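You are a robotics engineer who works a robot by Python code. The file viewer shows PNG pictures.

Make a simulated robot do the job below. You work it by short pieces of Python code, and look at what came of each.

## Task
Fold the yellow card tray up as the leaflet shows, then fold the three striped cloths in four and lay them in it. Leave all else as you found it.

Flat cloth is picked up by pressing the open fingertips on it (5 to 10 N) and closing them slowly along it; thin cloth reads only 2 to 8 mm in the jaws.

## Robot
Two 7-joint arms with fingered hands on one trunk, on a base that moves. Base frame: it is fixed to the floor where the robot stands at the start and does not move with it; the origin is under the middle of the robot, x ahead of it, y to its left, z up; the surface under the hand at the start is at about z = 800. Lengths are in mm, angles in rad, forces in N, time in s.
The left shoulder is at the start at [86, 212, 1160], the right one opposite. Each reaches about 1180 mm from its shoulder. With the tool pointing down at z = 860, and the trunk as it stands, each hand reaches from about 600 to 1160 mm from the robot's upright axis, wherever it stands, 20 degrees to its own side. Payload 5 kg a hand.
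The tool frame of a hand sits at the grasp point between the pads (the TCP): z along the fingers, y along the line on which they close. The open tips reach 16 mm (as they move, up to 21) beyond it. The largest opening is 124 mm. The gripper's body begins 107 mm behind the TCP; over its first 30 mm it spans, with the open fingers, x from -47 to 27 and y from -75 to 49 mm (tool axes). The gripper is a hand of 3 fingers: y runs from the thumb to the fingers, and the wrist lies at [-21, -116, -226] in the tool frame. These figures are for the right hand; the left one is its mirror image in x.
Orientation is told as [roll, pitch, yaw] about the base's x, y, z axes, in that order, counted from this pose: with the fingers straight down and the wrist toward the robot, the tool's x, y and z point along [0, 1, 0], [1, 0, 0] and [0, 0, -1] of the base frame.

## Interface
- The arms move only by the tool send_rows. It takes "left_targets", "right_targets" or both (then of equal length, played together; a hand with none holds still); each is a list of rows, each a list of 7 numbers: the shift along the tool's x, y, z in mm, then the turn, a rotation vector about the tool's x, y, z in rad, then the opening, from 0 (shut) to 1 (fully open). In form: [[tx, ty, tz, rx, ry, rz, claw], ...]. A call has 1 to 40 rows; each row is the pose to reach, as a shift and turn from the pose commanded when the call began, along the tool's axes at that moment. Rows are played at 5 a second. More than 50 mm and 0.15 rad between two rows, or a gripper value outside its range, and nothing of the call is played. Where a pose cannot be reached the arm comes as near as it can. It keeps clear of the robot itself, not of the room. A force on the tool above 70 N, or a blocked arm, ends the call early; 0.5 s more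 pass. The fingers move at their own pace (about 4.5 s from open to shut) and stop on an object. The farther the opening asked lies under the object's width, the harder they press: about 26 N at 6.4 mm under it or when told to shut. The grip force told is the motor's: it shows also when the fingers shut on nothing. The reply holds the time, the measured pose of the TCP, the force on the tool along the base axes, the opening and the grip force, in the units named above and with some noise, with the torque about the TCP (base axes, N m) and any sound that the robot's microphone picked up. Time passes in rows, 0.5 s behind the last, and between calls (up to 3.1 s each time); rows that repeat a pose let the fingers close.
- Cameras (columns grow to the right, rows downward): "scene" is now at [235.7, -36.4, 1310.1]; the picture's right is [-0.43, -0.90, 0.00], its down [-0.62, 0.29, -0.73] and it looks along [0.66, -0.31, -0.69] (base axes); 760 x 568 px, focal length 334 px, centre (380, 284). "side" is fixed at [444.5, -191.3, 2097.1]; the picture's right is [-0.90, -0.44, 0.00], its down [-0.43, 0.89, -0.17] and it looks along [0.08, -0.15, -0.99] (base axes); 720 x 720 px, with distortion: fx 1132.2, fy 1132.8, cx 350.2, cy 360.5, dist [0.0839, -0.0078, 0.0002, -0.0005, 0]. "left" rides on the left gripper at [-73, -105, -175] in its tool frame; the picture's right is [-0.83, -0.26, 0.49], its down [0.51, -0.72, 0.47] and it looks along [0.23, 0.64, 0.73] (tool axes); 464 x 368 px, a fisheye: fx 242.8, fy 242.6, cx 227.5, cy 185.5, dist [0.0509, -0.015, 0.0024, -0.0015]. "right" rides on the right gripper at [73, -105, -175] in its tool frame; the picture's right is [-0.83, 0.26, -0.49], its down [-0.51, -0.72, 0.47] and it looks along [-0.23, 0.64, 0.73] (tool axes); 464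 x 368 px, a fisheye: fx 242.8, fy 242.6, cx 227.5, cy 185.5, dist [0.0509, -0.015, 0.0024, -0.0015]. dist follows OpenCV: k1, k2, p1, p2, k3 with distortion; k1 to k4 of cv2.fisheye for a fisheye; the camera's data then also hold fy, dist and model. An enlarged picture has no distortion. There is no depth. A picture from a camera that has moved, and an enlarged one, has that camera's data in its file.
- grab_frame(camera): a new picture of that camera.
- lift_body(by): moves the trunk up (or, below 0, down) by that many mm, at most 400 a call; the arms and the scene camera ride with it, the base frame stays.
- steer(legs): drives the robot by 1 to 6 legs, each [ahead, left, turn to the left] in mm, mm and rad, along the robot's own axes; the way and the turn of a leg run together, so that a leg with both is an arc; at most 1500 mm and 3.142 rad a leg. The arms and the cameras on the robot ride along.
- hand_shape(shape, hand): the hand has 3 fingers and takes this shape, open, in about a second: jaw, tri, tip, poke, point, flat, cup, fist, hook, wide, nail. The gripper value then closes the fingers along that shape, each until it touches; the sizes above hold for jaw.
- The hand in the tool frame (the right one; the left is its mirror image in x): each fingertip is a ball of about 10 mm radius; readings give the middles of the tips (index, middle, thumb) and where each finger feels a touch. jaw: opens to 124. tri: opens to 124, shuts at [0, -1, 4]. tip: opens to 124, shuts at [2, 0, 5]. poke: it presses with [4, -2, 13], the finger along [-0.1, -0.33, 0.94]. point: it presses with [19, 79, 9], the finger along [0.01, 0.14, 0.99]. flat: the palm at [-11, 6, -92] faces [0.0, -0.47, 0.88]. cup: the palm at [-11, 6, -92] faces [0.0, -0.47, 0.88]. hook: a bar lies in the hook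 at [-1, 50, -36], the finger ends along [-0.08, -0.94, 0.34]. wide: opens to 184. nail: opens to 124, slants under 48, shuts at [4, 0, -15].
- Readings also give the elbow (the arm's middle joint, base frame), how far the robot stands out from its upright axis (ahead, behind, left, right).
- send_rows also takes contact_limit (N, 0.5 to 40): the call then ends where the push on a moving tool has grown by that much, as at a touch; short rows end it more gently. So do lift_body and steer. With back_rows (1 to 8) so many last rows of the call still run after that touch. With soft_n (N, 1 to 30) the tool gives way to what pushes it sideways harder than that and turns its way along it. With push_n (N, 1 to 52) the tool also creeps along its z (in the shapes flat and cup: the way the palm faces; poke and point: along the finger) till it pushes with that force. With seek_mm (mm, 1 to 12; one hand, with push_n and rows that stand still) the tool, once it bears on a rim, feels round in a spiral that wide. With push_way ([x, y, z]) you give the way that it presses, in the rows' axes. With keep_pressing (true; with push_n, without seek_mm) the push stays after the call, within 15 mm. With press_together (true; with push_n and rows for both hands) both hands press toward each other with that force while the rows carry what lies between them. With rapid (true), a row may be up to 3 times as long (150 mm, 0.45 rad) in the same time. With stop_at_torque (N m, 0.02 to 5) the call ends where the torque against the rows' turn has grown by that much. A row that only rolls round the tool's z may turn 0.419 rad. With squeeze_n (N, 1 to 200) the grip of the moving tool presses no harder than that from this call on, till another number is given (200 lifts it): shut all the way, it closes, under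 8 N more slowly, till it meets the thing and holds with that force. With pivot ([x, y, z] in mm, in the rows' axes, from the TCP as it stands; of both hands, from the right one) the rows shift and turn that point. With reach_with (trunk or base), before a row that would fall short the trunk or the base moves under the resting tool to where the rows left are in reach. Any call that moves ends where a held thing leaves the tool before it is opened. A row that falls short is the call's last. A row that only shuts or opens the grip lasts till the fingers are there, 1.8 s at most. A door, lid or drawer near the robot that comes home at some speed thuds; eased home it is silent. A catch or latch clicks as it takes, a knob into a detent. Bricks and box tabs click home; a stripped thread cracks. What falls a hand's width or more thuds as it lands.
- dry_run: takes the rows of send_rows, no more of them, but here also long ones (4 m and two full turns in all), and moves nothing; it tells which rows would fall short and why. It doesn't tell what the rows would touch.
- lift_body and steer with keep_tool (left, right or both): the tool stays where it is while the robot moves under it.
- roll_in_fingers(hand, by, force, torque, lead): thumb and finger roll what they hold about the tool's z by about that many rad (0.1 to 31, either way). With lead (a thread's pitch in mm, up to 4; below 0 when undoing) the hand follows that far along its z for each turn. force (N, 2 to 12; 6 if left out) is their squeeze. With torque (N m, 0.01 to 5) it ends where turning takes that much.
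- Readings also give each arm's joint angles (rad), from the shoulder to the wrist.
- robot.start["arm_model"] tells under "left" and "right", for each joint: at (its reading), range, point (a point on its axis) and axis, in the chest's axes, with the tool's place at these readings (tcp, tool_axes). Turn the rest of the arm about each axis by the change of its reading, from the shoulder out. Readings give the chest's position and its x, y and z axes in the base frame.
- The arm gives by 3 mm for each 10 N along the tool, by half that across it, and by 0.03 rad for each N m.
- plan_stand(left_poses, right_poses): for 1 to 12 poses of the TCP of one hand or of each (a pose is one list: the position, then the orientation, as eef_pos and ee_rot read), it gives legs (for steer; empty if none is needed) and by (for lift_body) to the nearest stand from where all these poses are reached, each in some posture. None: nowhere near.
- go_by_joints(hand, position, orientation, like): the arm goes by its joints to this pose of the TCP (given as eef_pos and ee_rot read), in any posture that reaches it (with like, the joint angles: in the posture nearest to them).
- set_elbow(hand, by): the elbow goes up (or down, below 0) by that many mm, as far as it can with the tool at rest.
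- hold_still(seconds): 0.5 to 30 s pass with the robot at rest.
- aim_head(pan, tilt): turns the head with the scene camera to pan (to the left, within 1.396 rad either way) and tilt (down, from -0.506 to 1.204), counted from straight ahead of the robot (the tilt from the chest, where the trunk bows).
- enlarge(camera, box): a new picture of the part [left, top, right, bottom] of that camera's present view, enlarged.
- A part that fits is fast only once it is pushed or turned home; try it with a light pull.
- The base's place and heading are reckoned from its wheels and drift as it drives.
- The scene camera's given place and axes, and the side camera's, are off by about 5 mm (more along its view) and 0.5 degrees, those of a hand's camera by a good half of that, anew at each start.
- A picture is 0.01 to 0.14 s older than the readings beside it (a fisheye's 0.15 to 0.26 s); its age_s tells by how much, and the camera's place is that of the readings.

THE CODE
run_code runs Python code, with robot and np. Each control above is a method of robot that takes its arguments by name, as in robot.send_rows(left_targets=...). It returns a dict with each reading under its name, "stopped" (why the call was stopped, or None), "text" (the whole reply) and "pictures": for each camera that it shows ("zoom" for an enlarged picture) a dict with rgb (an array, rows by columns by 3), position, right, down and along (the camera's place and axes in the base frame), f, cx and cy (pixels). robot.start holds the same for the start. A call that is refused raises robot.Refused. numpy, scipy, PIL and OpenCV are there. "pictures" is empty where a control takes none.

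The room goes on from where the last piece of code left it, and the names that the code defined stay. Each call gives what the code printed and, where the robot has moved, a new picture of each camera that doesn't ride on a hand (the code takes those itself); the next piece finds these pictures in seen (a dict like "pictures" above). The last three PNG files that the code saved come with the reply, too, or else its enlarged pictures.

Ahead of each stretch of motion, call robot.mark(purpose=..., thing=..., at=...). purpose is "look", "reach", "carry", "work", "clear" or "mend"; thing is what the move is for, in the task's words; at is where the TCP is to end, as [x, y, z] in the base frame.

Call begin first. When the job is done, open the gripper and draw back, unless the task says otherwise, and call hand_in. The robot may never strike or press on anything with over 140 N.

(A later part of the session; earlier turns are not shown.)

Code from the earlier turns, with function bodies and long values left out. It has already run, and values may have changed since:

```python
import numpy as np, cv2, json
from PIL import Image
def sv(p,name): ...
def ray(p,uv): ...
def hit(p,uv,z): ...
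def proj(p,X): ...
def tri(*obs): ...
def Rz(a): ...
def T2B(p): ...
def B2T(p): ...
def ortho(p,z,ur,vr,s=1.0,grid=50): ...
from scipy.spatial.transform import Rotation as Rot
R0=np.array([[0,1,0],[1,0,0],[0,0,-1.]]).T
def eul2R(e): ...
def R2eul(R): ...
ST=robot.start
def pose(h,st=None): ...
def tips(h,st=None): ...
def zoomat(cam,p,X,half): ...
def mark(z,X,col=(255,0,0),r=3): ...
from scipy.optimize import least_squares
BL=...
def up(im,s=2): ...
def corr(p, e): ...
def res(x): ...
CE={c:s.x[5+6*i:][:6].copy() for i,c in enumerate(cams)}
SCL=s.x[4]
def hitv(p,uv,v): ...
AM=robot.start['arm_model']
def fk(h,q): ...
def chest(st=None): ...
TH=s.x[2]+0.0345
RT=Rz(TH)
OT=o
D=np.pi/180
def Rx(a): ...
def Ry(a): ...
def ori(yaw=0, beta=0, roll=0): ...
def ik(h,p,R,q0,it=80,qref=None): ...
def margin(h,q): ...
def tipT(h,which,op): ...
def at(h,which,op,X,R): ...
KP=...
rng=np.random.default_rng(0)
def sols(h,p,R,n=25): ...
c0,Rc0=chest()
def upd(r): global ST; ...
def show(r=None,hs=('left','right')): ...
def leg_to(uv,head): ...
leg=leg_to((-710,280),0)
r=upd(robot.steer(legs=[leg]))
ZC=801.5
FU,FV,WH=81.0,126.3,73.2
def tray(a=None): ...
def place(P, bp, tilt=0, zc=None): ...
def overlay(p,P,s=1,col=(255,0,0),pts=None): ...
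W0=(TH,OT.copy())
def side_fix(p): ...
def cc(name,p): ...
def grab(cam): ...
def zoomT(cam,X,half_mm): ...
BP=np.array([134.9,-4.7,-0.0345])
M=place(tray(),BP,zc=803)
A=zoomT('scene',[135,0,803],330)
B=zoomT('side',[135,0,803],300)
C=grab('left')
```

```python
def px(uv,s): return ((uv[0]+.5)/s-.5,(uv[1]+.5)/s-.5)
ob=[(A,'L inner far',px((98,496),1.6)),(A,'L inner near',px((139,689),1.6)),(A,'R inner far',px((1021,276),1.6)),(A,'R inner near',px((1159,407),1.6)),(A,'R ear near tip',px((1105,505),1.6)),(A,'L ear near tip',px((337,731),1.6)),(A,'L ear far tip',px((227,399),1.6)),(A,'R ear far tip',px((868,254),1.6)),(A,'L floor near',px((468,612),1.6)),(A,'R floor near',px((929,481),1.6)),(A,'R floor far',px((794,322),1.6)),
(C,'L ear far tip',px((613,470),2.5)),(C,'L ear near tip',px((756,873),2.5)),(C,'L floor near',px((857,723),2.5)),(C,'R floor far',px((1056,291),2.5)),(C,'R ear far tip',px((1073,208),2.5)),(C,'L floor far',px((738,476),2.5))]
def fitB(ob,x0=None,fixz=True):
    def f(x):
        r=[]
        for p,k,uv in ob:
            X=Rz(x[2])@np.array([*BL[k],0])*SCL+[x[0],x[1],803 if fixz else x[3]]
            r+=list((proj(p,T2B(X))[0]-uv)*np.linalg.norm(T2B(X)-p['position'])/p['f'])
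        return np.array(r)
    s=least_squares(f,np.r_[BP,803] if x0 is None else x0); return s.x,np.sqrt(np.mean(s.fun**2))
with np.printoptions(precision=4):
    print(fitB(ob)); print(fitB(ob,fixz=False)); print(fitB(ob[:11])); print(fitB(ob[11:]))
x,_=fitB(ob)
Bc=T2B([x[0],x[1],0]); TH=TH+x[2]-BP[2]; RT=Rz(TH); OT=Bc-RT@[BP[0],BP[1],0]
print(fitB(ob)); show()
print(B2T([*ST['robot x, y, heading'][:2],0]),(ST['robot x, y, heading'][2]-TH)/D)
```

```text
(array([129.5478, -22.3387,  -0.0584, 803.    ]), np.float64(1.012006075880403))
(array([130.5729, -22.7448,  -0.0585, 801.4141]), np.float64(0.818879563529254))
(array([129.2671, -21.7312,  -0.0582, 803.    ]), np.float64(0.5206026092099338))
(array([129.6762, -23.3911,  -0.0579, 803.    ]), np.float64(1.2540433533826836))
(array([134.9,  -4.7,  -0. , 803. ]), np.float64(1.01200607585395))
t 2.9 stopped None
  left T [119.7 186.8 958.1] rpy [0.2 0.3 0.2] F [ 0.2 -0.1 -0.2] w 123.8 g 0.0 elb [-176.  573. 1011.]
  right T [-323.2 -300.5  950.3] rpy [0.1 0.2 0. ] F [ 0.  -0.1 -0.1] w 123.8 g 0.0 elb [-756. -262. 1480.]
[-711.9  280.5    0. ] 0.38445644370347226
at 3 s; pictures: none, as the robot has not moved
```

```python
from scipy.interpolate import PchipInterpolator
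from scipy.spatial.transform import Slerp
CMD={}
def meas(h):
    p,R=pose(h); return B2T(p),RT.T@R
def sync(h,op=None):
    p,R=meas(h); CMD[h]=(p,R,CMD[h][2] if op is None else op)
for h in('left','right'): sync(h,1.0)
def W(h,which,op,X,R):
    p,R=at(h,which,op,X,R); return (p,R,op)
def ang(Ra,Rb): return np.linalg.norm(Rot.from_matrix(Ra.T@Rb).as_rotvec())
def path(h,wps,v=35,w=0.11,n=None,ease=(1,1),start=None,do=0.06):
    # smooth path from the commanded pose through the waypoints; v mm/row, w rad/row, do opening/row
    P=[start or CMD[h]]+list(wps)
    cost=[max(np.linalg.norm(b[0]-a[0])/v,ang(a[1],b[1])/w,abs(b[2]-a[2])/do,1e-3) for a,b in zip(P,P[1:])]
    t=np.r_[0,np.cumsum(cost)]; Rm=P[len(P)//2][1]
    Y=np.array([np.r_[q[0],Rot.from_matrix(Rm.T@q[1]).as_rotvec(),q[2]] for q in P])
    f=PchipInterpolator(t,Y)
    if n is None: n=int(np.ceil(t[-1]+0.9*sum(ease)))
    n=max(n,1); sp=np.ones(n)
    if n>=4:
        if ease[0]: sp[0]*=.4; sp[1]*=.78
        if ease[1]: sp[-1]*=.4; sp[-2]*=.78
    ts=np.cumsum(sp)/sp.sum()*t[-1]
    return [(y[:3],Rm@Rot.from_rotvec(y[3:6]).as_matrix(),float(np.clip(y[6],0,1))) for y in f(np.minimum(ts,t[-1]))]
def rows(h,poses,start=None):
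    p0,R0_,_=start or CMD[h]
    return [[float(a) for a in np.r_[R0_.T@(p-p0),Rot.from_matrix(R0_.T@R).as_rotvec(),op]] for p,R,op in poses]
def pad(L,R):
    if L and R:
        n=max(len(L),len(R)); L=L+[L[-1]]*(n-len(L)); R=R+[R[-1]]*(n-len(R))
    return L,R
def kw(L,R):
    L,R=pad(L,R); k={}
    if L: k['left_targets']=rows('left',L)
    if R: k['right_targets']=rows('right',R)
    return k
def dry(L=None,R=None):
    r=robot.dry_run(**kw(L,R)); print('dry:',r['text'][:900]); return r
def go(L=None,R=None,quiet=False,**o):
    r=upd(robot.send_rows(**kw(L,R),**o))
    for h,P in(('left',L),('right',R)):
        if P:
            CMD[h]=P[-1]
            if r['stopped'] or 'push_n' in o: sync(h)
    if not quiet or r['stopped']: show()
    return r
def mk(purpose,thing,P):
    p=P[-1][0] if isinstance(P,list) else P
    robot.mark(purpose=purpose,thing=thing,at=[round(float(a),1) for a in T2B(p)])
def b2t(X,bp=None):
    bp=BP if bp is None else bp
    return Rz(bp[2])@np.array(X,float)+[bp[0],bp[1],0]
yL=-58+BP[2]/D
Lw=[(b2t([-30,60,890]),ori(yL+8,1),1.),(b2t([-30,45,828]),ori(yL,1),1.)]
Rw=[(np.array([-120,-220,985.]),ori(10,-8),.85),(np.array([60,-130,985.]),ori(15,-15),.7)]
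Rp=path('right',Rw); Lp=path('left',Lw,n=len(Rp)); print(len(Rp))
r=dry(Lp,Rp); print(r.keys())
r=dry(None,Rp+path('right',[W('right','fingers',.5,(215,110,900),ori(15,-35)),W('right','fingers',.5,(200,110,825),ori(15,-35)),W('right','fingers',.5,(105,110,858),ori(15,-35))],start=Rp[-1]))
```

```text
14
dry: every row is in reach
left fingertips at the last pose, as now bent (base frame): [[522.0, -345.0, 826.0], [547.0, -343.0, 825.0], [514.0, -202.0, 826.0]]
right fingertips at the last pose, as now bent (base frame): [[481.0, -413.0, 964.0], [478.0, -438.0, 962.0], [344.0, -403.0, 1003.0]]
dict_keys(['stopped', 'text', 'every row is in reach', 'left fingertips at the last pose, as now bent (base frame)', 'right fingertips at the last pose, as now bent (base frame)', 'pictures'])
dry: right hand would fall short: row 16, 17, 18, 19, 20, 21, 22, 23, 24, 25, 26, 27, 28, 29 (row 16: joint 2, 7 at its end (1 is at the shoulder); short by 35.0 mm and 0.052 rad; another posture of the arm reaches the last pose; with reach_with the robot looks for a place from which the rows are in reach)
right fingertips at the last pose, as now bent (base frame): [[577.0, -201.0, 845.0], [574.0, -226.0, 843.0], [461.0, -193.0, 928.0]]
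at 3 s; pictures: scene, side
```

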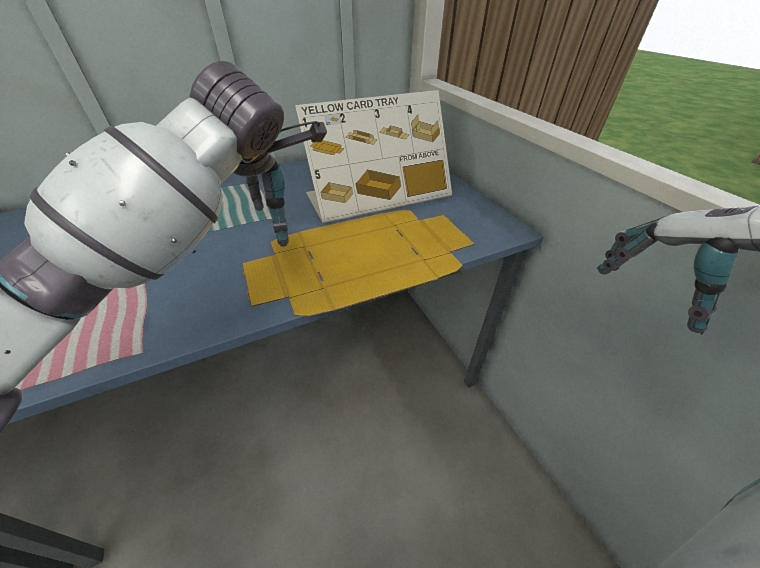

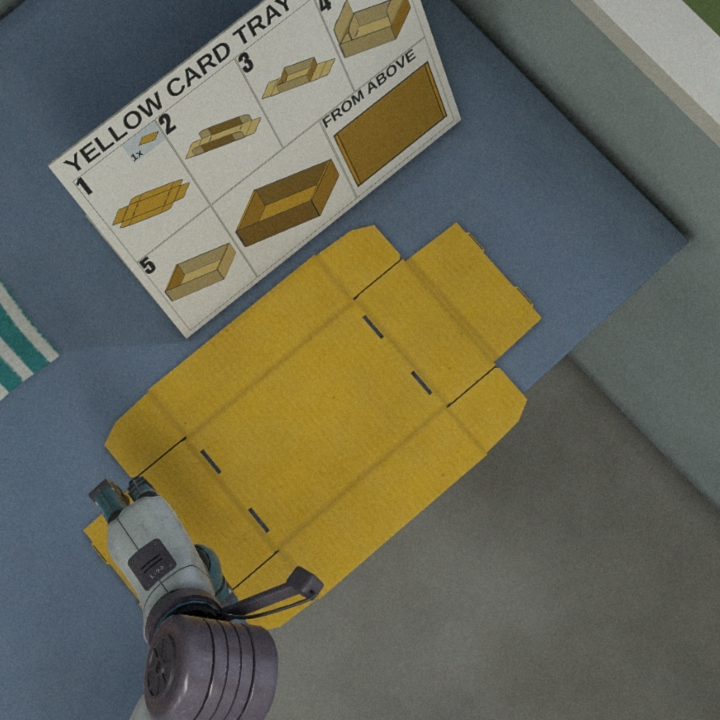

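```python
def toC(p,R):
    c,Rc=chest(); return Rc.T@(T2B(p)-c),Rc.T@RT@R
def frC(P):
    c,Rc=chest(); return B2T(np.array(P)@Rc.T+c)
Pw=(np.array([40,-130,985.]),ori(15,-15))
q0=np.array(ST['right_joint angles'])
for seed in ([1.9,.6,-1.3,1.4,1.2,-1.2,.4],[2.1,.8,-1.8,1.4,1.4,-1.0,.4],[1.7,.5,-1.0,1.4,1.0,-1.3,.4]):
    q,e=ik('right',*toC(*Pw),seed)
    with np.printoptions(precision=2): print(q,e)
    for a in np.linspace(0,1,7):
        p,R,P,_=fk('right',q0+(q-q0)*a); print('   ',frC(p).round(),frC(P[3]).round(),frC(P[5]).round())
```

```text
[ 1.97  1.15 -1.2   1.7   1.43 -1.43  0.27] 3.5539961811875693e-06
    [-323. -301.  950.] [-755. -263. 1480.] [-438. -322. 1176.]
    [-199. -334.  977.] [-760. -330. 1389.] [-392. -346. 1142.]
    [-107. -383.  994.] [-731. -378. 1297.] [-328. -352. 1117.]
    [ -41. -406.  978.] [-672. -405. 1217.] [-248. -337. 1108.]
    [  10. -367.  946.] [-589. -410. 1159.] [-161. -301. 1123.]
    [  41. -264.  940.] [-493. -392. 1130.] [ -77. -243. 1164.]
    [  40. -130.  985.] [-395. -353. 1135.] [  -6. -164. 1233.]
[ 2.37  1.17 -1.71  1.7   1.56 -1.26  0.28] 7.839284957050786e-07
    [-323. -301.  950.] [-755. -263. 1480.] [-438. -322. 1176.]
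    [-220. -341.  962.] [-777. -330. 1378.] [-411. -355. 1130.]
    [-137. -386.  954.] [-753. -378. 1277.] [-352. -364. 1088.]
    [ -65. -394.  923.] [-688. -405. 1198.] [-268. -348. 1070.]
    [  -3. -341.  897.] [-596. -410. 1156.] [-171. -307. 1086.]
    [  36. -242.  914.] [-495. -394. 1158.] [ -78. -244. 1141.]
    [  40. -130.  985.] [-404. -357. 1205.] [  -6. -164. 1233.]
[ 1.71  1.07 -0.83  1.7   1.31 -1.57  0.24] 9.79494475508013e-06
    [-323. -301.  950.] [-755. -263. 1480.] [-438. -322. 1176.]
    [-180. -325.  987.] [-746. -333. 1392.] [-376. -337. 1148.]
    [ -77. -369. 1020.] [-710. -381. 1301.] [-304. -335. 1130.]
    [ -12. -397. 1015.] [-650. -407. 1217.] [-225. -317. 1129.]
    [  30. -366.  981.] [-570. -408. 1147.] [-145. -282. 1145.]
    [  50. -266.  959.] [-478. -385. 1099.] [ -70. -231. 1180.]
    [  40. -130.  985.] [-382. -338. 1076.] [  -6. -164. 1233.]
at 3 s; pictures: none, as the robot has not moved
```

```python
def handcaps(h,op):
    sx=1 if h=='right' else -1
    def rot(base,pts,tip0,tip1):
        base=np.array(base,float); a0=np.arctan2(tip0[1]-base[1],tip0[2]-base[2]); a1=np.arctan2(tip1[1]-base[1],tip1[2]-base[2])
        Q=Rx(-(a1-a0)); return [base]+[base+Q@(np.array(p,float)-base) for p in pts]
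    C=[]
    I=rot((8,38,-93),[(7,55,-43),(6,64,-14),(9,71,4)],(9,71,4),tipT('right','index',op))
    Mi=rot((-18,42,-93),[(-18,79,-49),(-18,81,-15),(-16,72,5)],(-16,72,5),tipT('right','middle',op))
    Tm=rot((0,-35,-122),[(0,-42,-97),(0,-55,-66),(-2,-65,-22),(0,-72,2)],(0,-72,2),tipT('right','thumb',op))
    for F,n in((I,'index'),(Mi,'middle')):
        for i,r in enumerate((13,12,10.5)): C.append((n,F[i],F[i+1],r))
    for i,r in enumerate((24,22,14,12)): C.append(('thumb',Tm[i],Tm[i+1],r))
    C+=[('palm',(5,32,-98),(-2,-55,-160),22),('palm',(-22,32,-98),(-25,-55,-160),22),('wrist',(-21,-75,-172),(-21,-116,-226),52),('cam',(73,-105,-180),(80,-118,-195),22),('cam',(73,-110,-185),(0,-80,-175),10)]
    m=np.array([sx,1,1.])
    return [(n,np.array(a,float)*m,np.array(b,float)*m,r) for n,a,b,r in C]
def spheres(h,P,k=4):
    p,R,op=P; X=[];r=[];N=[]
    for n,a,b,rr in handcaps(h,op):
        for t in np.linspace(0,1,k): X.append(p+R@(a+(b-a)*t)); r.append(rr); N.append(n)
    return np.array(X),np.array(r),N
def handgap(PL,PR):
    A,ra,na=spheres('left',PL);B,rb,nb=spheres('right',PR)
    d=np.linalg.norm(A[:,None]-B[None],axis=2)-ra[:,None]-rb[None]; i,j=np.unravel_index(d.argmin(),d.shape); return round(d.min(),1),na[i],nb[j]
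def jpose(h,q,op=1.):
    p,R,P,_=fk(h,q); c,Rc=chest(); return (frC(p),RT.T@Rc@R,op),frC(P[3]),frC(P[5])
for Pw in [(np.array([40,-130,985.]),ori(15,-15)),(np.array([120,0,985.]),ori(15,-25)),(np.array([180,70,940.]),ori(15,-35)),(np.array([-100,-50,1000.]),ori(15,-15))]:
  for seed in ([1.9,.6,-1.3,1.4,1.2,-1.2,.4],[1.5,.4,-.7,1.4,.8,-1.5,.4]):
    q,e=ik('right',*toC(*Pw),seed); mv=[];mz=[];ev=[];mu=[]
    for a in np.linspace(0,1,15):
        P,el,wr=jpose('right',q0+(q-q0)*a); X,r,_=spheres('right',P); mv.append((X[:,1]-r).min()); mz.append((X[:,2]-r).min()); ev.append(el[1]); mu.append((X[:,0]+r).max())
    with np.printoptions(precision=2): print(Pw[0],q,'min v %.0f min z %.0f elbow v %.0f max u %.0f'%(min(mv),min(mz),min(ev),max(mu)),el.round())
```

```text
[  40. -130.  985.] [ 1.97  1.15 -1.2   1.7   1.43 -1.43  0.27] min v -459 min z 909 elbow v -411 max u 144 [-395. -353. 1135.]
[  40. -130.  985.] [ 1.49  0.91 -0.45  1.7   1.12 -1.78  0.16] min v -423 min z 935 elbow v -410 max u 152 [-359. -299. 1000.]
[120.   0. 985.] [ 2.06  0.78 -1.28  1.41  1.41 -1.6   0.34] min v -473 min z 864 elbow v -411 max u 236 [-257. -242. 1142.]
[120.   0. 985.] [ 1.72  0.6  -0.65  1.41  0.99 -1.92  0.22] min v -455 min z 924 elbow v -411 max u 241 [-236. -181. 1021.]
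[180.  70. 940.] [ 2.08  0.49 -1.36  1.    1.42 -1.66  0.24] min v -521 min z 793 elbow v -411 max u 301 [-183. -122. 1140.]
[180.  70. 940.] [ 1.84  0.37 -0.79  1.    0.93 -1.91  0.14] min v -518 min z 856 elbow v -410 max u 308 [-179.  -79. 1052.]
[-100.  -50. 1000.] [ 1.97  1.29 -1.17  2.13  1.45 -1.47  0.57] min v -374 min z 934 elbow v -411 max u 33 [-458. -382. 1146.]
[-100.  -50. 1000.] [ 1.32  0.99 -0.32  2.13  1.24 -1.88  0.48] min v -374 min z 935 elbow v -410 max u 72 [-410. -325.  986.]
at 3 s; pictures: none, as the robot has not moved
```

```python
robot.mark(purpose='look',thing='wall beside the right elbow',at=[float(a) for a in ST['right_eef_pos']])
r=upd(robot.aim_head(pan=-1.3,tilt=0.35)); show()
p=grab('scene'); pts=np.array([[u,-480,z] for u in range(-1200,300,100) for z in (1060,1200)],float)
Image.fromarray(overlay(p,{},1.4,pts=pts[((T2B(pts)-p['position'])@p['along'])>50])).save('a.png'); PS=p
```

```text
t 4.4 stopped None
  left T [118.5 187.7 959.2] rpy [0.1 0.3 0.2] F [-0.1 -0.3  0.1] w 123.8 g 0.0 elb [-176.  574. 1011.]
  right T [-324.2 -299.8  951.3] rpy [-0.   0.2  0. ] F [-0.1 -0.   0. ] w 123.8 g 0.1 elb [-756. -262. 1480.]
at 4 s; pictures: scene, side, a.png
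```

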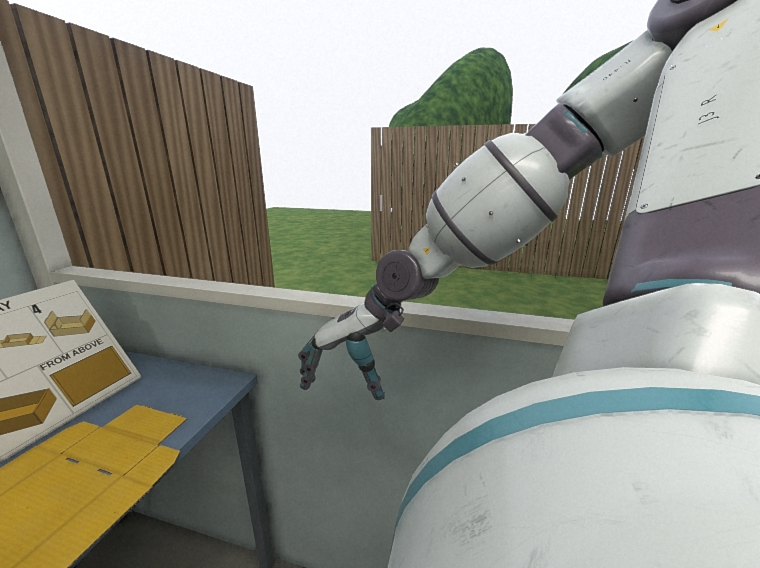

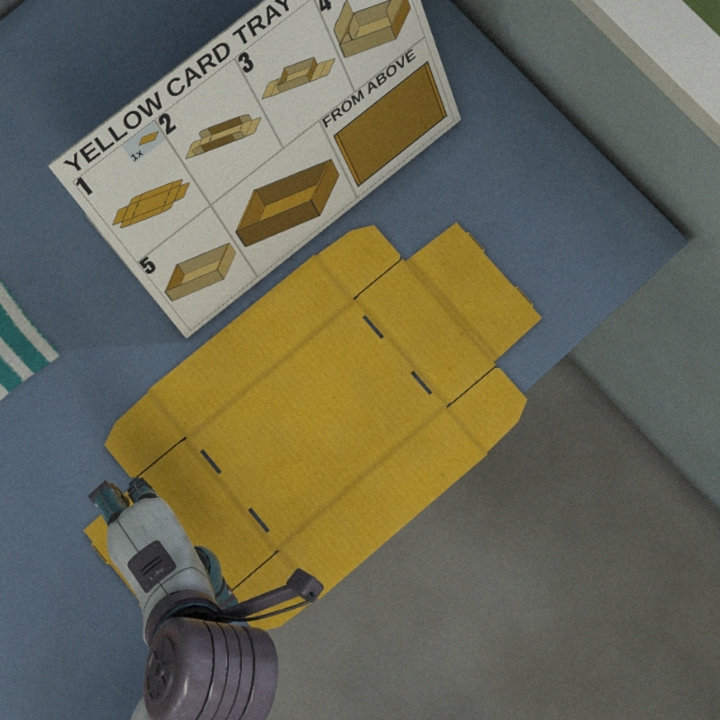

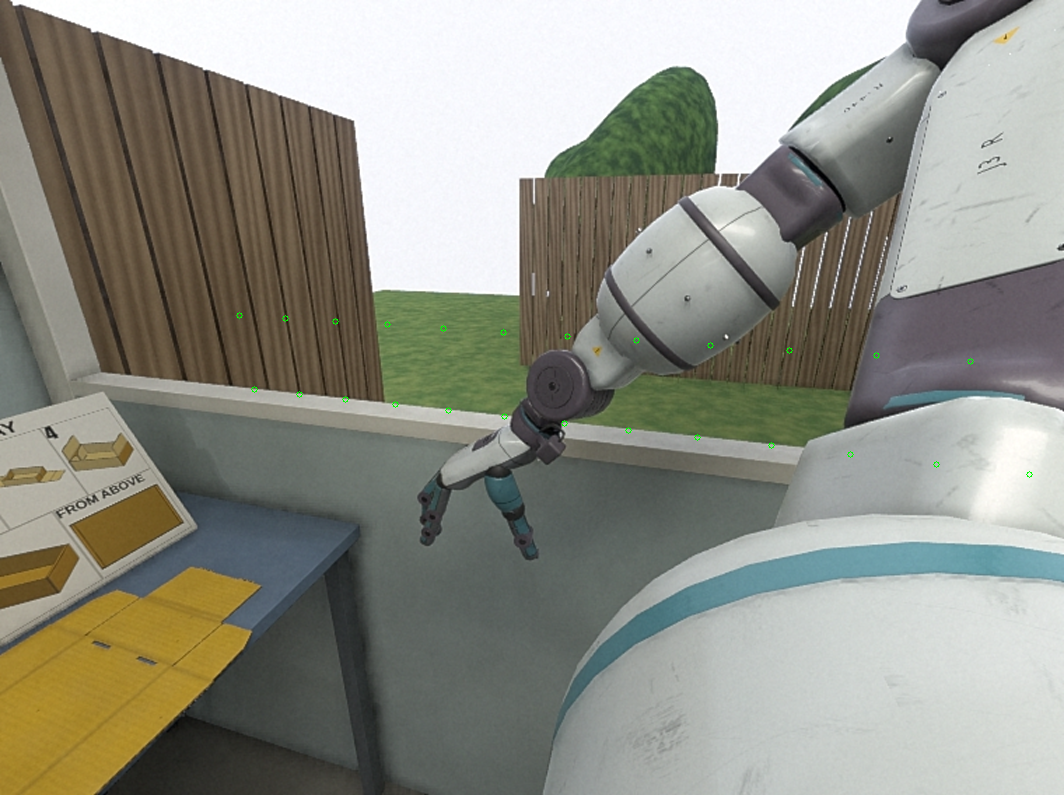

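```python
Pw=(np.array([-30,-50,995.]),ori(15,-15))
q,e=ik('right',*toC(*Pw),[1.95,.9,-1.2,1.8,1.3,-1.3,.4]); q0=np.array(ST['right_joint angles'])
for a in np.linspace(0,1,7):
    P,el,wr=jpose('right',q0+(q-q0)*a); X,r,_=spheres('right',P); print(P[0].round(),el.round(),round((X[:,1]-r).min()),handgap(CMD['left'],P))
robot.mark(purpose='look',thing='yellow card tray',at=[float(a) for a in ST['right_eef_pos']])
upd(robot.aim_head(pan=-0.12,tilt=0.75))
mk('reach','yellow card tray',Pw[0])
r=upd(robot.go_by_joints(hand='right',position=[float(a) for a in T2B(Pw[0])],orientation=[float(a) for a in R2eul(RT@Pw[1])],like=[float(a) for a in q])); show(); print(r['right_joint angles'],r['chest position'])
sync('left');sync('right')
```

```text
[-324. -299.  952.] [-757. -261. 1481.] -373 (np.float64(463.6), 'cam', 'palm')
[-203. -305.  977.] [-762. -327. 1391.] -379 (np.float64(423.3), 'cam', 'index')
[-114. -327.  995.] [-735. -375. 1301.] -377 (np.float64(398.7), 'cam', 'cam')
[ -51. -328.  984.] [-678. -403. 1222.] -384 (np.float64(330.0), 'cam', 'cam')
[ -10. -275.  959.] [-598. -409. 1164.] -333 (np.float64(249.2), 'cam', 'cam')
[  -0. -170.  955.] [-504. -394. 1134.] -228 (np.float64(162.9), 'cam', 'cam')
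[-30. -50. 995.] [-408. -358. 1137.] -136 (np.float64(106.7), 'cam', 'cam')
t 11.7 stopped None
  left T [118.6 187.6 959.2] rpy [0.1 0.3 0.2] F [-0.2 -0.2  0.1] w 123.8 g 0.1 elb [-176.  573. 1010.]
  right T [-30.  -49.7 994.9] rpy [ 0.1 15.  14.7] F [ 0.4  0.3 -0.2] w 123.8 g 0.0 elb [-407. -357. 1128.]
[1.934, 1.169, -1.134, 1.957, 1.403, -1.494, 0.501] [-69.4, 240.0, 1168.3]
at 12 s; pictures: scene, side
```

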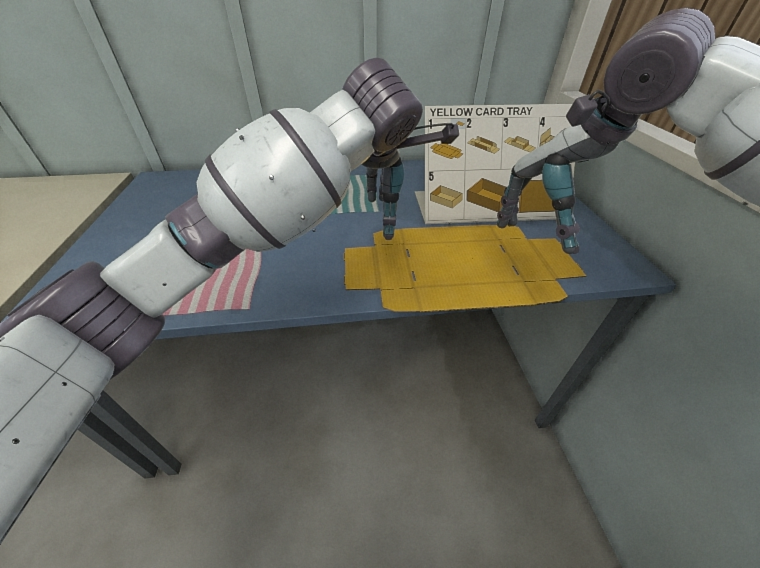

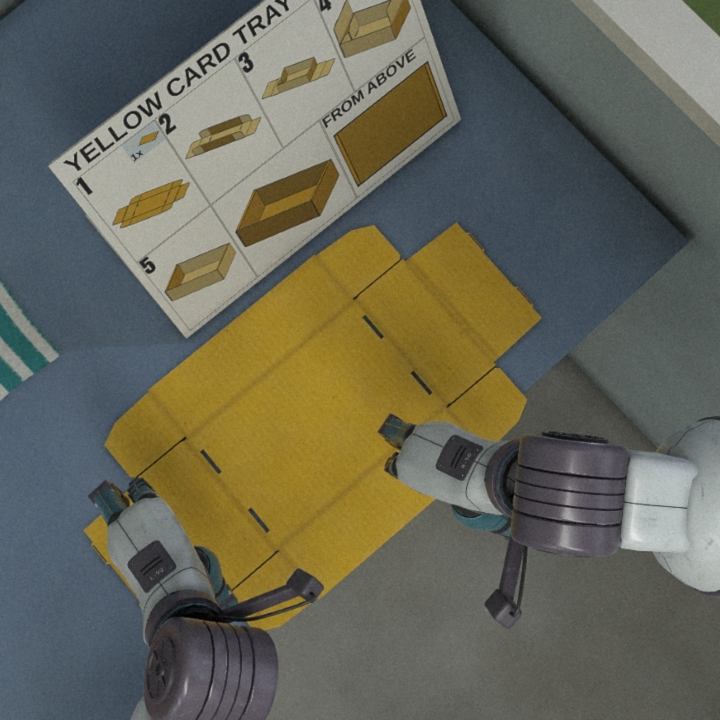

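```python
Lw=[(b2t([-28,75,885]),ori(yL+12,1),1.),(b2t([-30,45,827]),ori(yL,1),1.)]
Lp=path('left',Lw); print(len(Lp),min(handgap(P,CMD['right']) for P in Lp)); 
mk('reach','yellow card tray',b2t([-30,45,816]))
go(Lp)
p,R,o=CMD['left']
r=go([(p-[0,0,3*i],R,o) for i in range(1,8)],contact_limit=7)
print(r['text'])
```

```text
12 (np.float64(66.8), 'palm', 'index')
t 14.6 stopped None
  left T [106.   41.4 826.9] rpy [ -0.   -0.7 -59.8] F [-0.1 -0.1  0.1] w 123.8 g 0.0 elb [-186.  509.  966.]
  right T [-30.1 -49.6 994.8] rpy [ 0.1 14.9 14.7] F [ 0.3  0.3 -0.1] w 123.8 g 0.0 elb [-407. -357. 1131.]
   > left joints allow a turn about the tool's z of: [1.222, -1.396]
t 16.5 stopped stopped in row 7 (left hand): the force on the tool changed by as much as was asked; the commanded pose now lies on the row's line, as far along as the tool got
  left T [107.3  41.  815. ] rpy [  0.2  -1.4 -60.2] F [-0.3 -0.8  2. ] w 123.8 g 0.1 elb [-190.  510.  958.]
  right T [-30.3 -49.6 994.9] rpy [ 0.1 14.9 14.7] F [ 0.2  0.1 -0.1] w 123.8 g 0.1 elb [-407. -357. 1130.]
   > left_touch: [-, [10.5, 75.1, 15.5], [-0.2, -73.5, 12.1]]
   > left joints allow a turn about the tool's z of: [1.222, -1.396]
   > stopped in row 7 (left hand): the force on the tool changed by as much as was asked; the commanded pose now lies on the row's line, as far along as the tool got
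t: 16.5
left_eef_pos: [524.1, -274.7, 815.0]
left_ee_rot: [0.004, -0.024, -1.454]
left_ft_force: [-0.6, -0.6, 2.0]
left_wrist_torque: [0.1, -0.03, 0.03]
left_width: 123.8
left_finger_force: 0.1
left_shape: jaw
left_fingertips: [[-9.1, 71.0, 3.5], [14.8, 71.4, 4.8], [0.4, -73.5, 2.5]]
left_touch: [-, [10.5, 75.1, 15.5], [-0.2, -73.5, 12.1]]
left_joint angles: [1.669, 0.099, -1.108, 1.293, 1.018, -1.126, -0.038]
left_elbow: [434.8, 272.9, 958.2]
right_eef_pos: [362.0, -304.0, 994.9]
right_ee_rot: [0.002, 0.26, -0.147]
right_ft_force: [0.2, 0.0, -0.1]
right_wrist_torque: [0.0, 0.02, -0.01]
right_width: 123.8
right_finger_force: 0.1
right_shape: jaw
right_fingertips: [[8.8, 71.3, 4.2], [-16.4, 72.1, 5.0], [0.2, -72.4, 2.3]]
right_joint angles: [1.929, 1.169, -1.136, 1.957, 1.401, -1.489, 0.501]
right_elbow: [-105.1, -439.1, 1130.0]
left joints allow a turn about the tool's z of: [1.222, -1.396]
trunk travel left (down, up): [-354.0, 210.0]
robot x, y, heading: [-135.2, 267.8, -0.399]
stands out: [890.0, 280.0, 320.0, 730.0]
chest position: [-70.0, 240.8, 1171.1]
chest axes: [[0.7777, -0.3295, -0.5354], [0.3901, 0.9208, -0.0001], [0.493, -0.2088, 0.8446]]
head pan, tilt: [-0.12, 0.75]
stopped in row 7 (left hand): the force on the tool changed by as much as was asked; the commanded pose now lies on the row's line, as far along as the tool got
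at 17 s; pictures: scene, side
```

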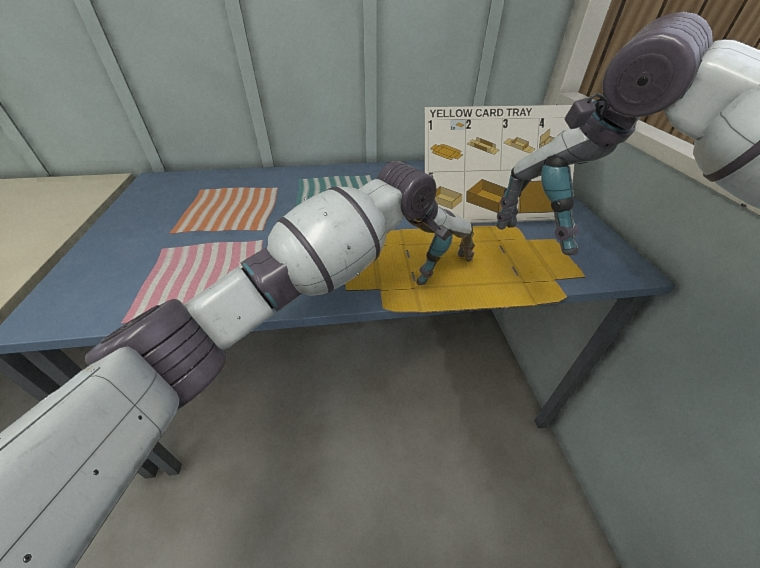

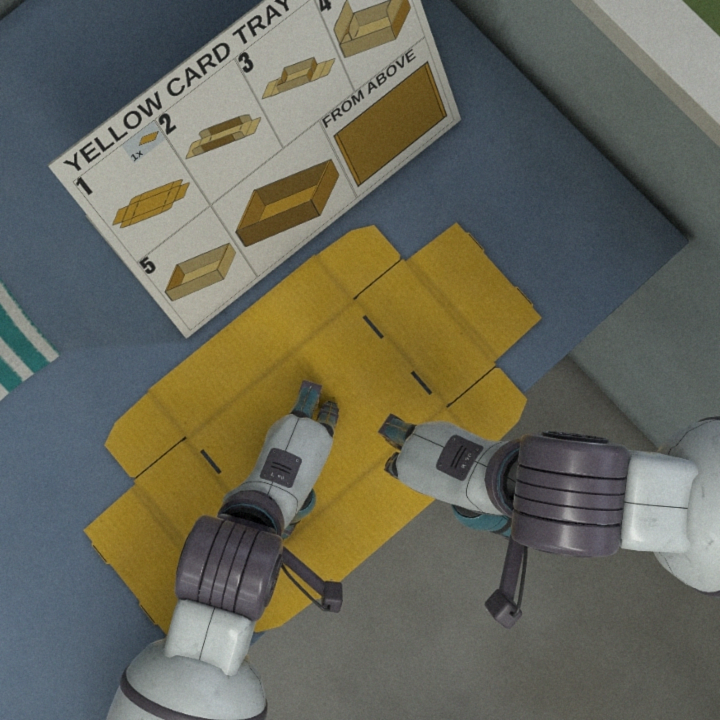

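```python
def resync_line(h,P0,P):
    p,R=meas(h); Q=[P0]+list(P); best=None
    for a,b in zip(Q,Q[1:]):
        for t in np.linspace(0,1,21):
            pp=a[0]+(b[0]-a[0])*t; RR=a[1]@Rot.from_rotvec(Rot.from_matrix(a[1].T@b[1]).as_rotvec()*t).as_matrix()
            d=np.linalg.norm(pp-p)+60*ang(RR,R)
            if best is None or d<best[0]: best=(d,pp,RR,a[2]+(b[2]-a[2])*t)
    CMD[h]=best[1:]
def go(L=None,R=None,quiet=False,**o):
    old=dict(CMD); r=upd(robot.send_rows(**kw(L,R),**o))
    for h,P in(('left',L),('right',R)):
        if P:
            CMD[h]=P[-1]
            if 'push_n' in o: sync(h)
            elif r['stopped']: resync_line(h,old[h],P)
    if not quiet or r['stopped']: show()
    return r
CMD['left']=(b2t([-30,45,815.0]),ori(yL,1),1.)
BP1=np.array([40,160,0.])
Lhold=(b2t([-30,45,811],BP1),ori(-58,1,3),1.)
p,R,o=CMD['left']
Lp=[(p-[0,0,2],ori(yL,1,1.5),1.),(p-[0,0,4],ori(yL,1,3),1.)]
Lp+=path('left',[Lhold],v=22,start=Lp[-1])
def farpose(th,r=58,bp=BP1,vb=-45,yaw=18,beta=-35,op=.5):
    t=th*D; X=np.array([FU+r*np.cos(t)+11.7*np.sin(t),vb,800+r*np.sin(t)-11.7*np.cos(t)])
    return W('right','fingers',op,b2t(X,bp),ori(yaw+bp[2]/D,beta),op) if False else W('right','fingers',op,b2t(X,bp),ori(yaw+bp[2]/D,beta))
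Rpre=W('right','fingers',.5,b2t([185,-45,900],BP1),ori(18,-35))
Rp=[CMD['right']]*5+path('right',[(np.array([120,-10,975.]),ori(17,-26),.72),Rpre],n=12)
Lp,Rp=pad(Lp,Rp); print(len(Lp),[handgap(a,b)[0] for a,b in zip(Lp,Rp)])
arc=[farpose(t) for t in range(25,126,10)]
print([handgap(Lhold,b) for b in arc])
dry(Lp,Rp)
dry(*pad(Lp,Rp+[W('right','fingers',.5,b2t([180,-45,860],BP1),ori(18,-35)),W('right','fingers',.5,b2t([165,-45,820],BP1),ori(18,-35))]+arc));
```

```text
17 [np.float64(68.7), np.float64(66.9), np.float64(68.6), np.float64(73.8), np.float64(79.6), np.float64(82.1), np.float64(88.0), np.float64(101.0), np.float64(116.2), np.float64(126.5), np.float64(140.7), np.float64(151.5), np.float64(152.8), np.float64(146.0), np.float64(129.0), np.float64(117.3), np.float64(112.4)]
[(np.float64(44.5), 'middle', 'thumb'), (np.float64(42.9), 'middle', 'thumb'), (np.float64(41.5), 'middle', 'thumb'), (np.float64(40.6), 'middle', 'thumb'), (np.float64(40.1), 'middle', 'thumb'), (np.float64(40.0), 'middle', 'thumb'), (np.float64(40.4), 'middle', 'thumb'), (np.float64(38.3), 'middle', 'index'), (np.float64(28.7), 'middle', 'index'), (np.float64(19.6), 'middle', 'index'), (np.float64(11.0), 'middle', 'index')]
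dry: every row is in reach
left fingertips at the last pose, as now bent (base frame): [[502.0, -158.0, 807.0], [526.0, -155.0, 807.0], [488.0, -14.0, 807.0]]
right fingertips at the last pose, as now bent (base frame): [[690.0, -242.0, 886.0], [688.0, -267.0, 885.0], [573.0, -241.0, 970.0]]
dry: every row is in reach
left fingertips at the last pose, as now bent (base frame): [[502.0, -158.0, 807.0], [526.0, -155.0, 807.0], [488.0, -14.0, 807.0]]
right fingertips at the last pose, as now bent (base frame): [[572.0, -192.0, 840.0], [570.0, -217.0, 839.0], [456.0, -191.0, 924.0]]
at 17 s; pictures: scene, side
```

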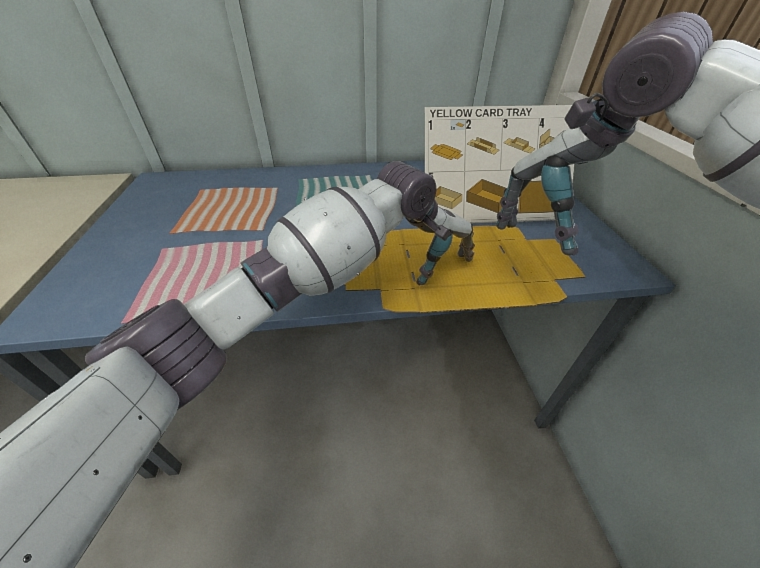

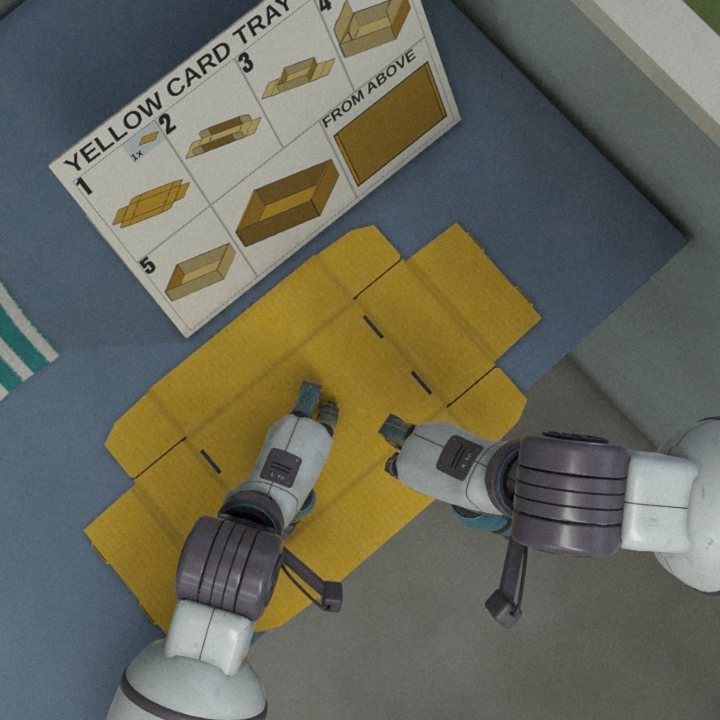

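```python
mk('carry','yellow card tray',Lp)
r=go(Lp,Rp); print(r['left_fingertips'],r['right_fingertips'],r['left_wrist_torque'])
BP=BP1.copy()
def look(M=None,X=None,half=300,cams=('side','scene'),hands=True,s=1.3):
    X=[BP[0],BP[1],830] if X is None else X; out={}
    pts=np.vstack([B2T(tips('left')),B2T(tips('right'))])
    for c,n in zip(cams,'ab'):
        out[c]=zoomT(c,X,half); Image.fromarray(overlay(out[c],M or {},s,pts=pts if M else None)).save(n+'.png')
    if hands:
        ims=[]
        for c in('left','right'): out[c]=grab(c); ims.append(overlay(out[c],M or {},1.7))
        Image.fromarray(np.hstack(ims)).save('c.png')
    return out
V=look(place(tray(),BP,zc=802))
```

```text
t 20.4 stopped None
  left T [ 10.8 203.  813. ] rpy [  3.1  -1.9 -58.3] F [ 1.2 -1.9  5.4] w 117.7 g 0.0 elb [-253.  689.  927.]
  right T [196.1 109.8 930.5] rpy [-0.2 34.9 18. ] F [ 0.5  0.6 -0.3] w 59.2 g 0.1 elb [-168.  -76. 1129.]
   > left_touch: [-, [10.2, 76.0, 15.1], -]
   > left joints allow a turn about the tool's z of: [3.142, -2.618]
   > right joints allow a turn about the tool's z of: [1.571, -0.698]
[[-9.1, 71.0, 3.5], [16.1, 73.1, 5.5], [0.7, -71.9, 2.0]] [[8.5, 36.3, 4.0], [-15.2, 39.2, 3.7], [0.1, -40.3, 2.9]] [-0.4, -0.12, -0.03]
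at 22 s; pictures: scene, side, a.png, b.png, c.png
```

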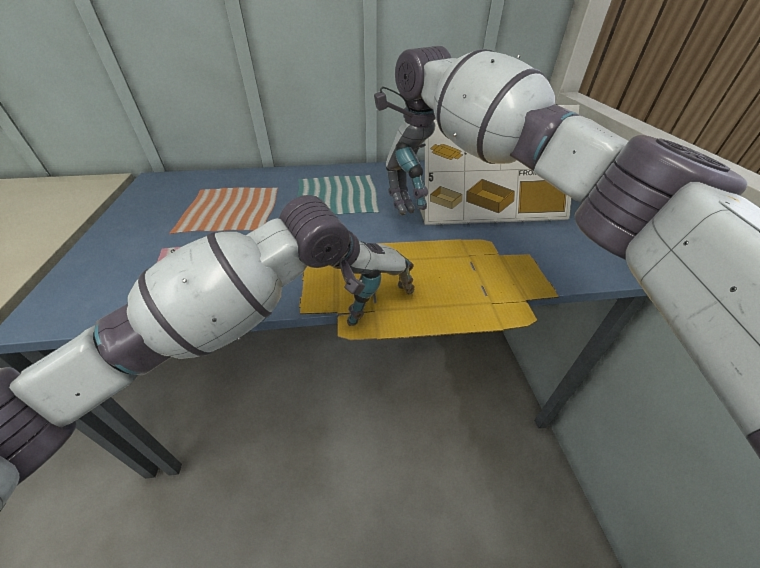

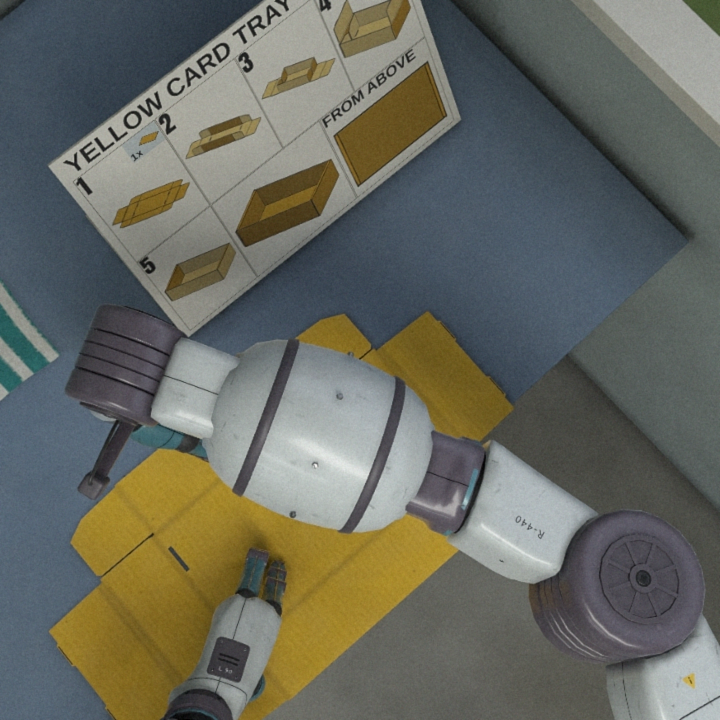

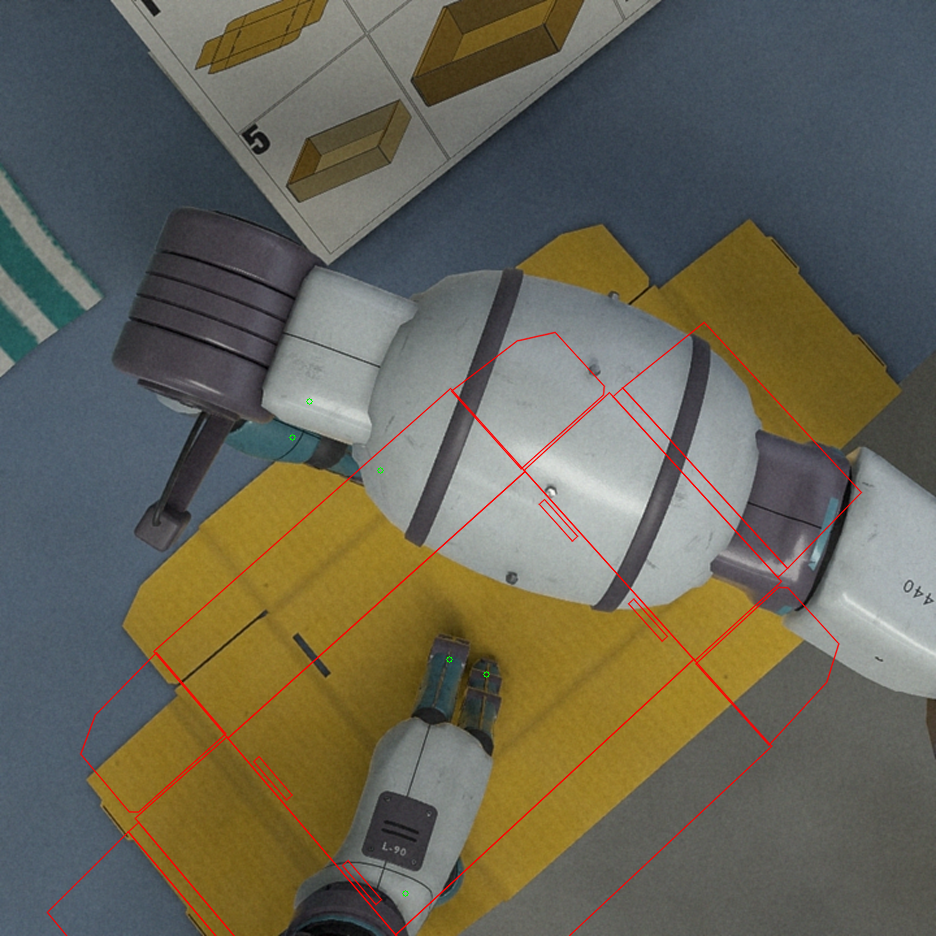

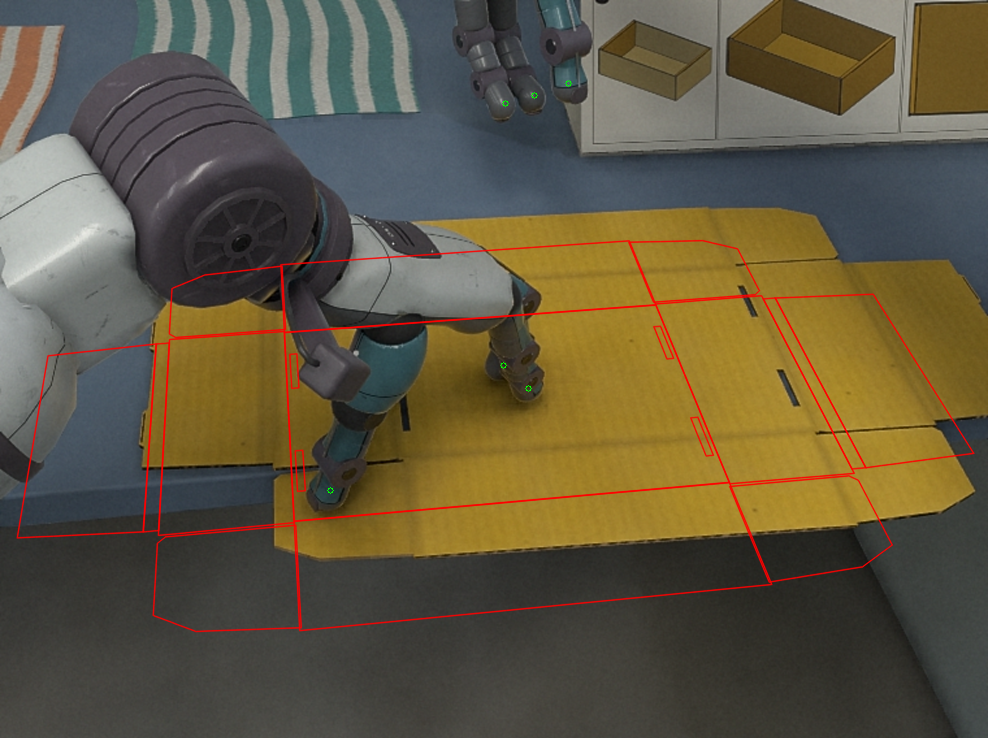

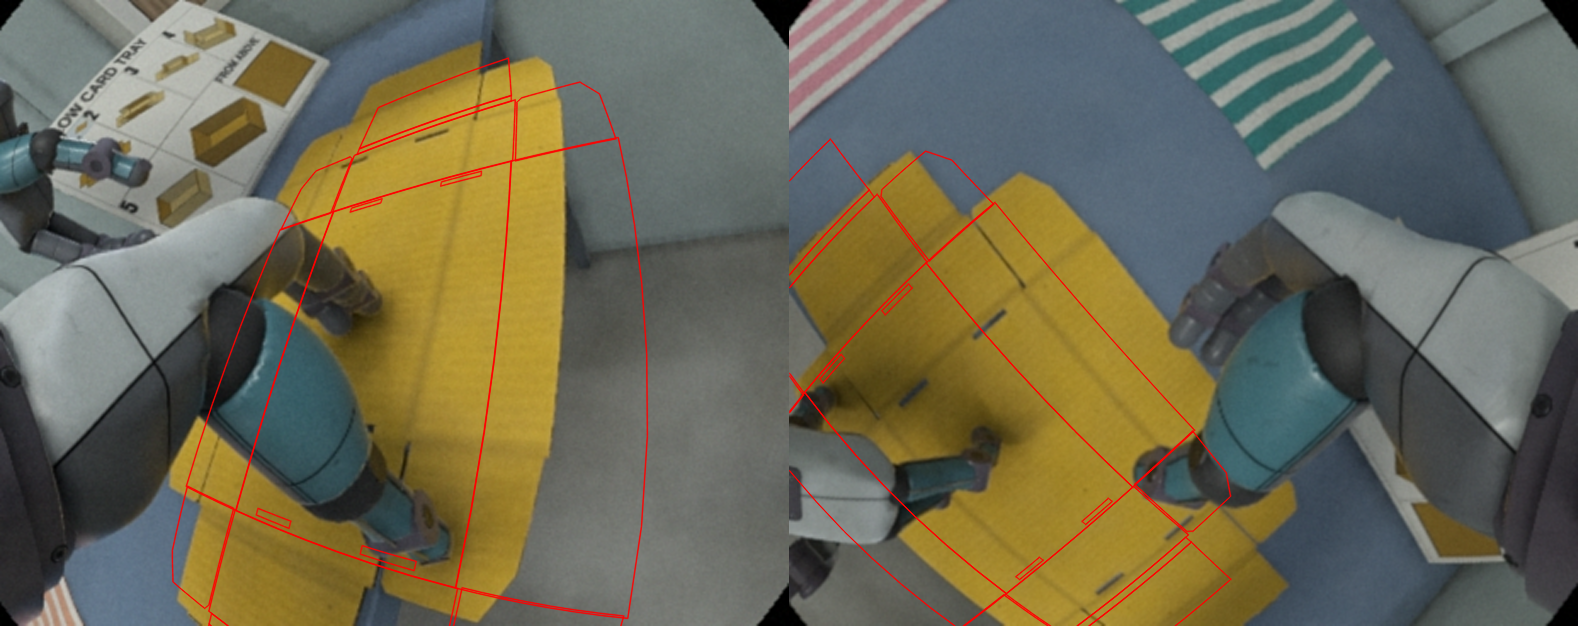

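```python
ob=[(V['side'],k,px(uv,1.3)) for k,uv in {'L inner far':(87,778),'L ear far tip':(122,627),'R ear far tip':(603,225),'R inner far':(751,220),'R inner near':(900,389),'L floor far':(266,612)}.items()]
ob2=[(V['scene'],k,px(uv,1.3)) for k,uv in {'L inner near':(143,465),'L ear near tip':(274,545),'R ear near tip':(974,490),'R inner far':(949,261),'R floor near':(817,433),'R floor far':(736,265),'L floor near':(402,461)}.items()]
with np.printoptions(precision=3): print(fitB(ob),fitB(ob2))
BP=fitB(ob+ob2)[0][:3]
L0=CMD['left']
def hold_pose(h,Xi,Xt,roll,press=0,bp=None,zc=801.2):
    # index and thumb pads on the card at blank points Xi and toward Xt
    sx=1 if h=='right' else -1
    ti=np.array([9.0*sx,71.1,3.8]); tt=np.array([0.2,-72,2.0])
    d=np.array(Xi,float)-Xt; bp=BP if bp is None else bp
    def f(x):
        R=ori(x[0],x[1],roll); w=R@(ti-tt); return [w[2],np.arctan2(w[1],w[0])-np.arctan2(d[1],d[0])-bp[2]]
    x=least_squares(f,[np.degrees(np.arctan2(d[1],d[0])),0]).x; R=ori(x[0],x[1],roll)
    return (b2t([Xi[0],Xi[1],zc+9.6-press],bp)-R@ti,R,1.)
H=hold_pose('left',(14,-18),(-66,100),14); print(H[0],R2eul(H[1])/D, H[0]+H[1]@[0.2,-72,2.]-[*BP[:2],0])
print(handgap(H,CMD['right']),[handgap(hold_pose('left',(14,-18),(-66,100),14,bp=BP1),b)[0] for b in arc])
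```

```text
(array([ 78.023,  92.546,  -0.028, 803.   ]), np.float64(0.7515562636108563)) (array([ 76.273,  92.848,  -0.025, 803.   ]), np.float64(1.0651609544433578))
[ 55.3 136.4 814.7] [ 14.   -1.6 -54. ] [-63.8 102.4 810.8]
(np.float64(62.1), 'palm', 'thumb') [np.float64(40.4), np.float64(38.3), np.float64(36.2), np.float64(34.8), np.float64(34.0), np.float64(33.9), np.float64(34.6), np.float64(31.4), np.float64(22.3), np.float64(13.5), np.float64(5.6)]
at 22 s; pictures: none, as the robot has not moved
```

```python
p,R=meas('left'); print('card z here',(p+R@[10.2,76.0,15.1])[2])
H=hold_pose('left',(14,-18),(-66,100),14,zc=800.5); Hp=hold_pose('left',(14,-18),(-66,100),14,4.5,zc=800.5)
p,R,o=CMD['left']
Lp=path('left',[(p+[3,-5,13],ori(-58,1,5),1.),(H[0]+[0,3,10],H[1],1.),H],v=22,w=.07)+[((H[0]+Hp[0])/2,H[1],1.),Hp]
mk('mend','yellow card tray',Lp)
r=go(Lp); print(r['left_fingertips'],r['left_wrist_torque'])
```

```text
card z here 800.9879971063123
t 24.6 stopped None
  left T [ 55.9 135.5 812.7] rpy [ 13.9  -1.1 -54. ] F [-1.1  0.8  7.6] w 117.7 g 0.0 elb [-218.  608.  936.]
  right T [195.8 109.9 930.4] rpy [-0.2 34.7 18. ] F [ 0.6  0.7 -0.3] w 61.5 g 0.0 elb [-168.  -77. 1130.]
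   > left_touch: [[-9.8, 70.4, 12.1], -, [-2.1, -78.8, 9.8]]
   > left joints allow a turn about the tool's z of: [3.142, -1.571]
[[-7.7, 71.8, 4.1], [15.2, 71.6, 5.1], [1.2, -73.6, 1.1]] [0.22, 0.04, 0.05]
at 25 s; pictures: scene, side
```

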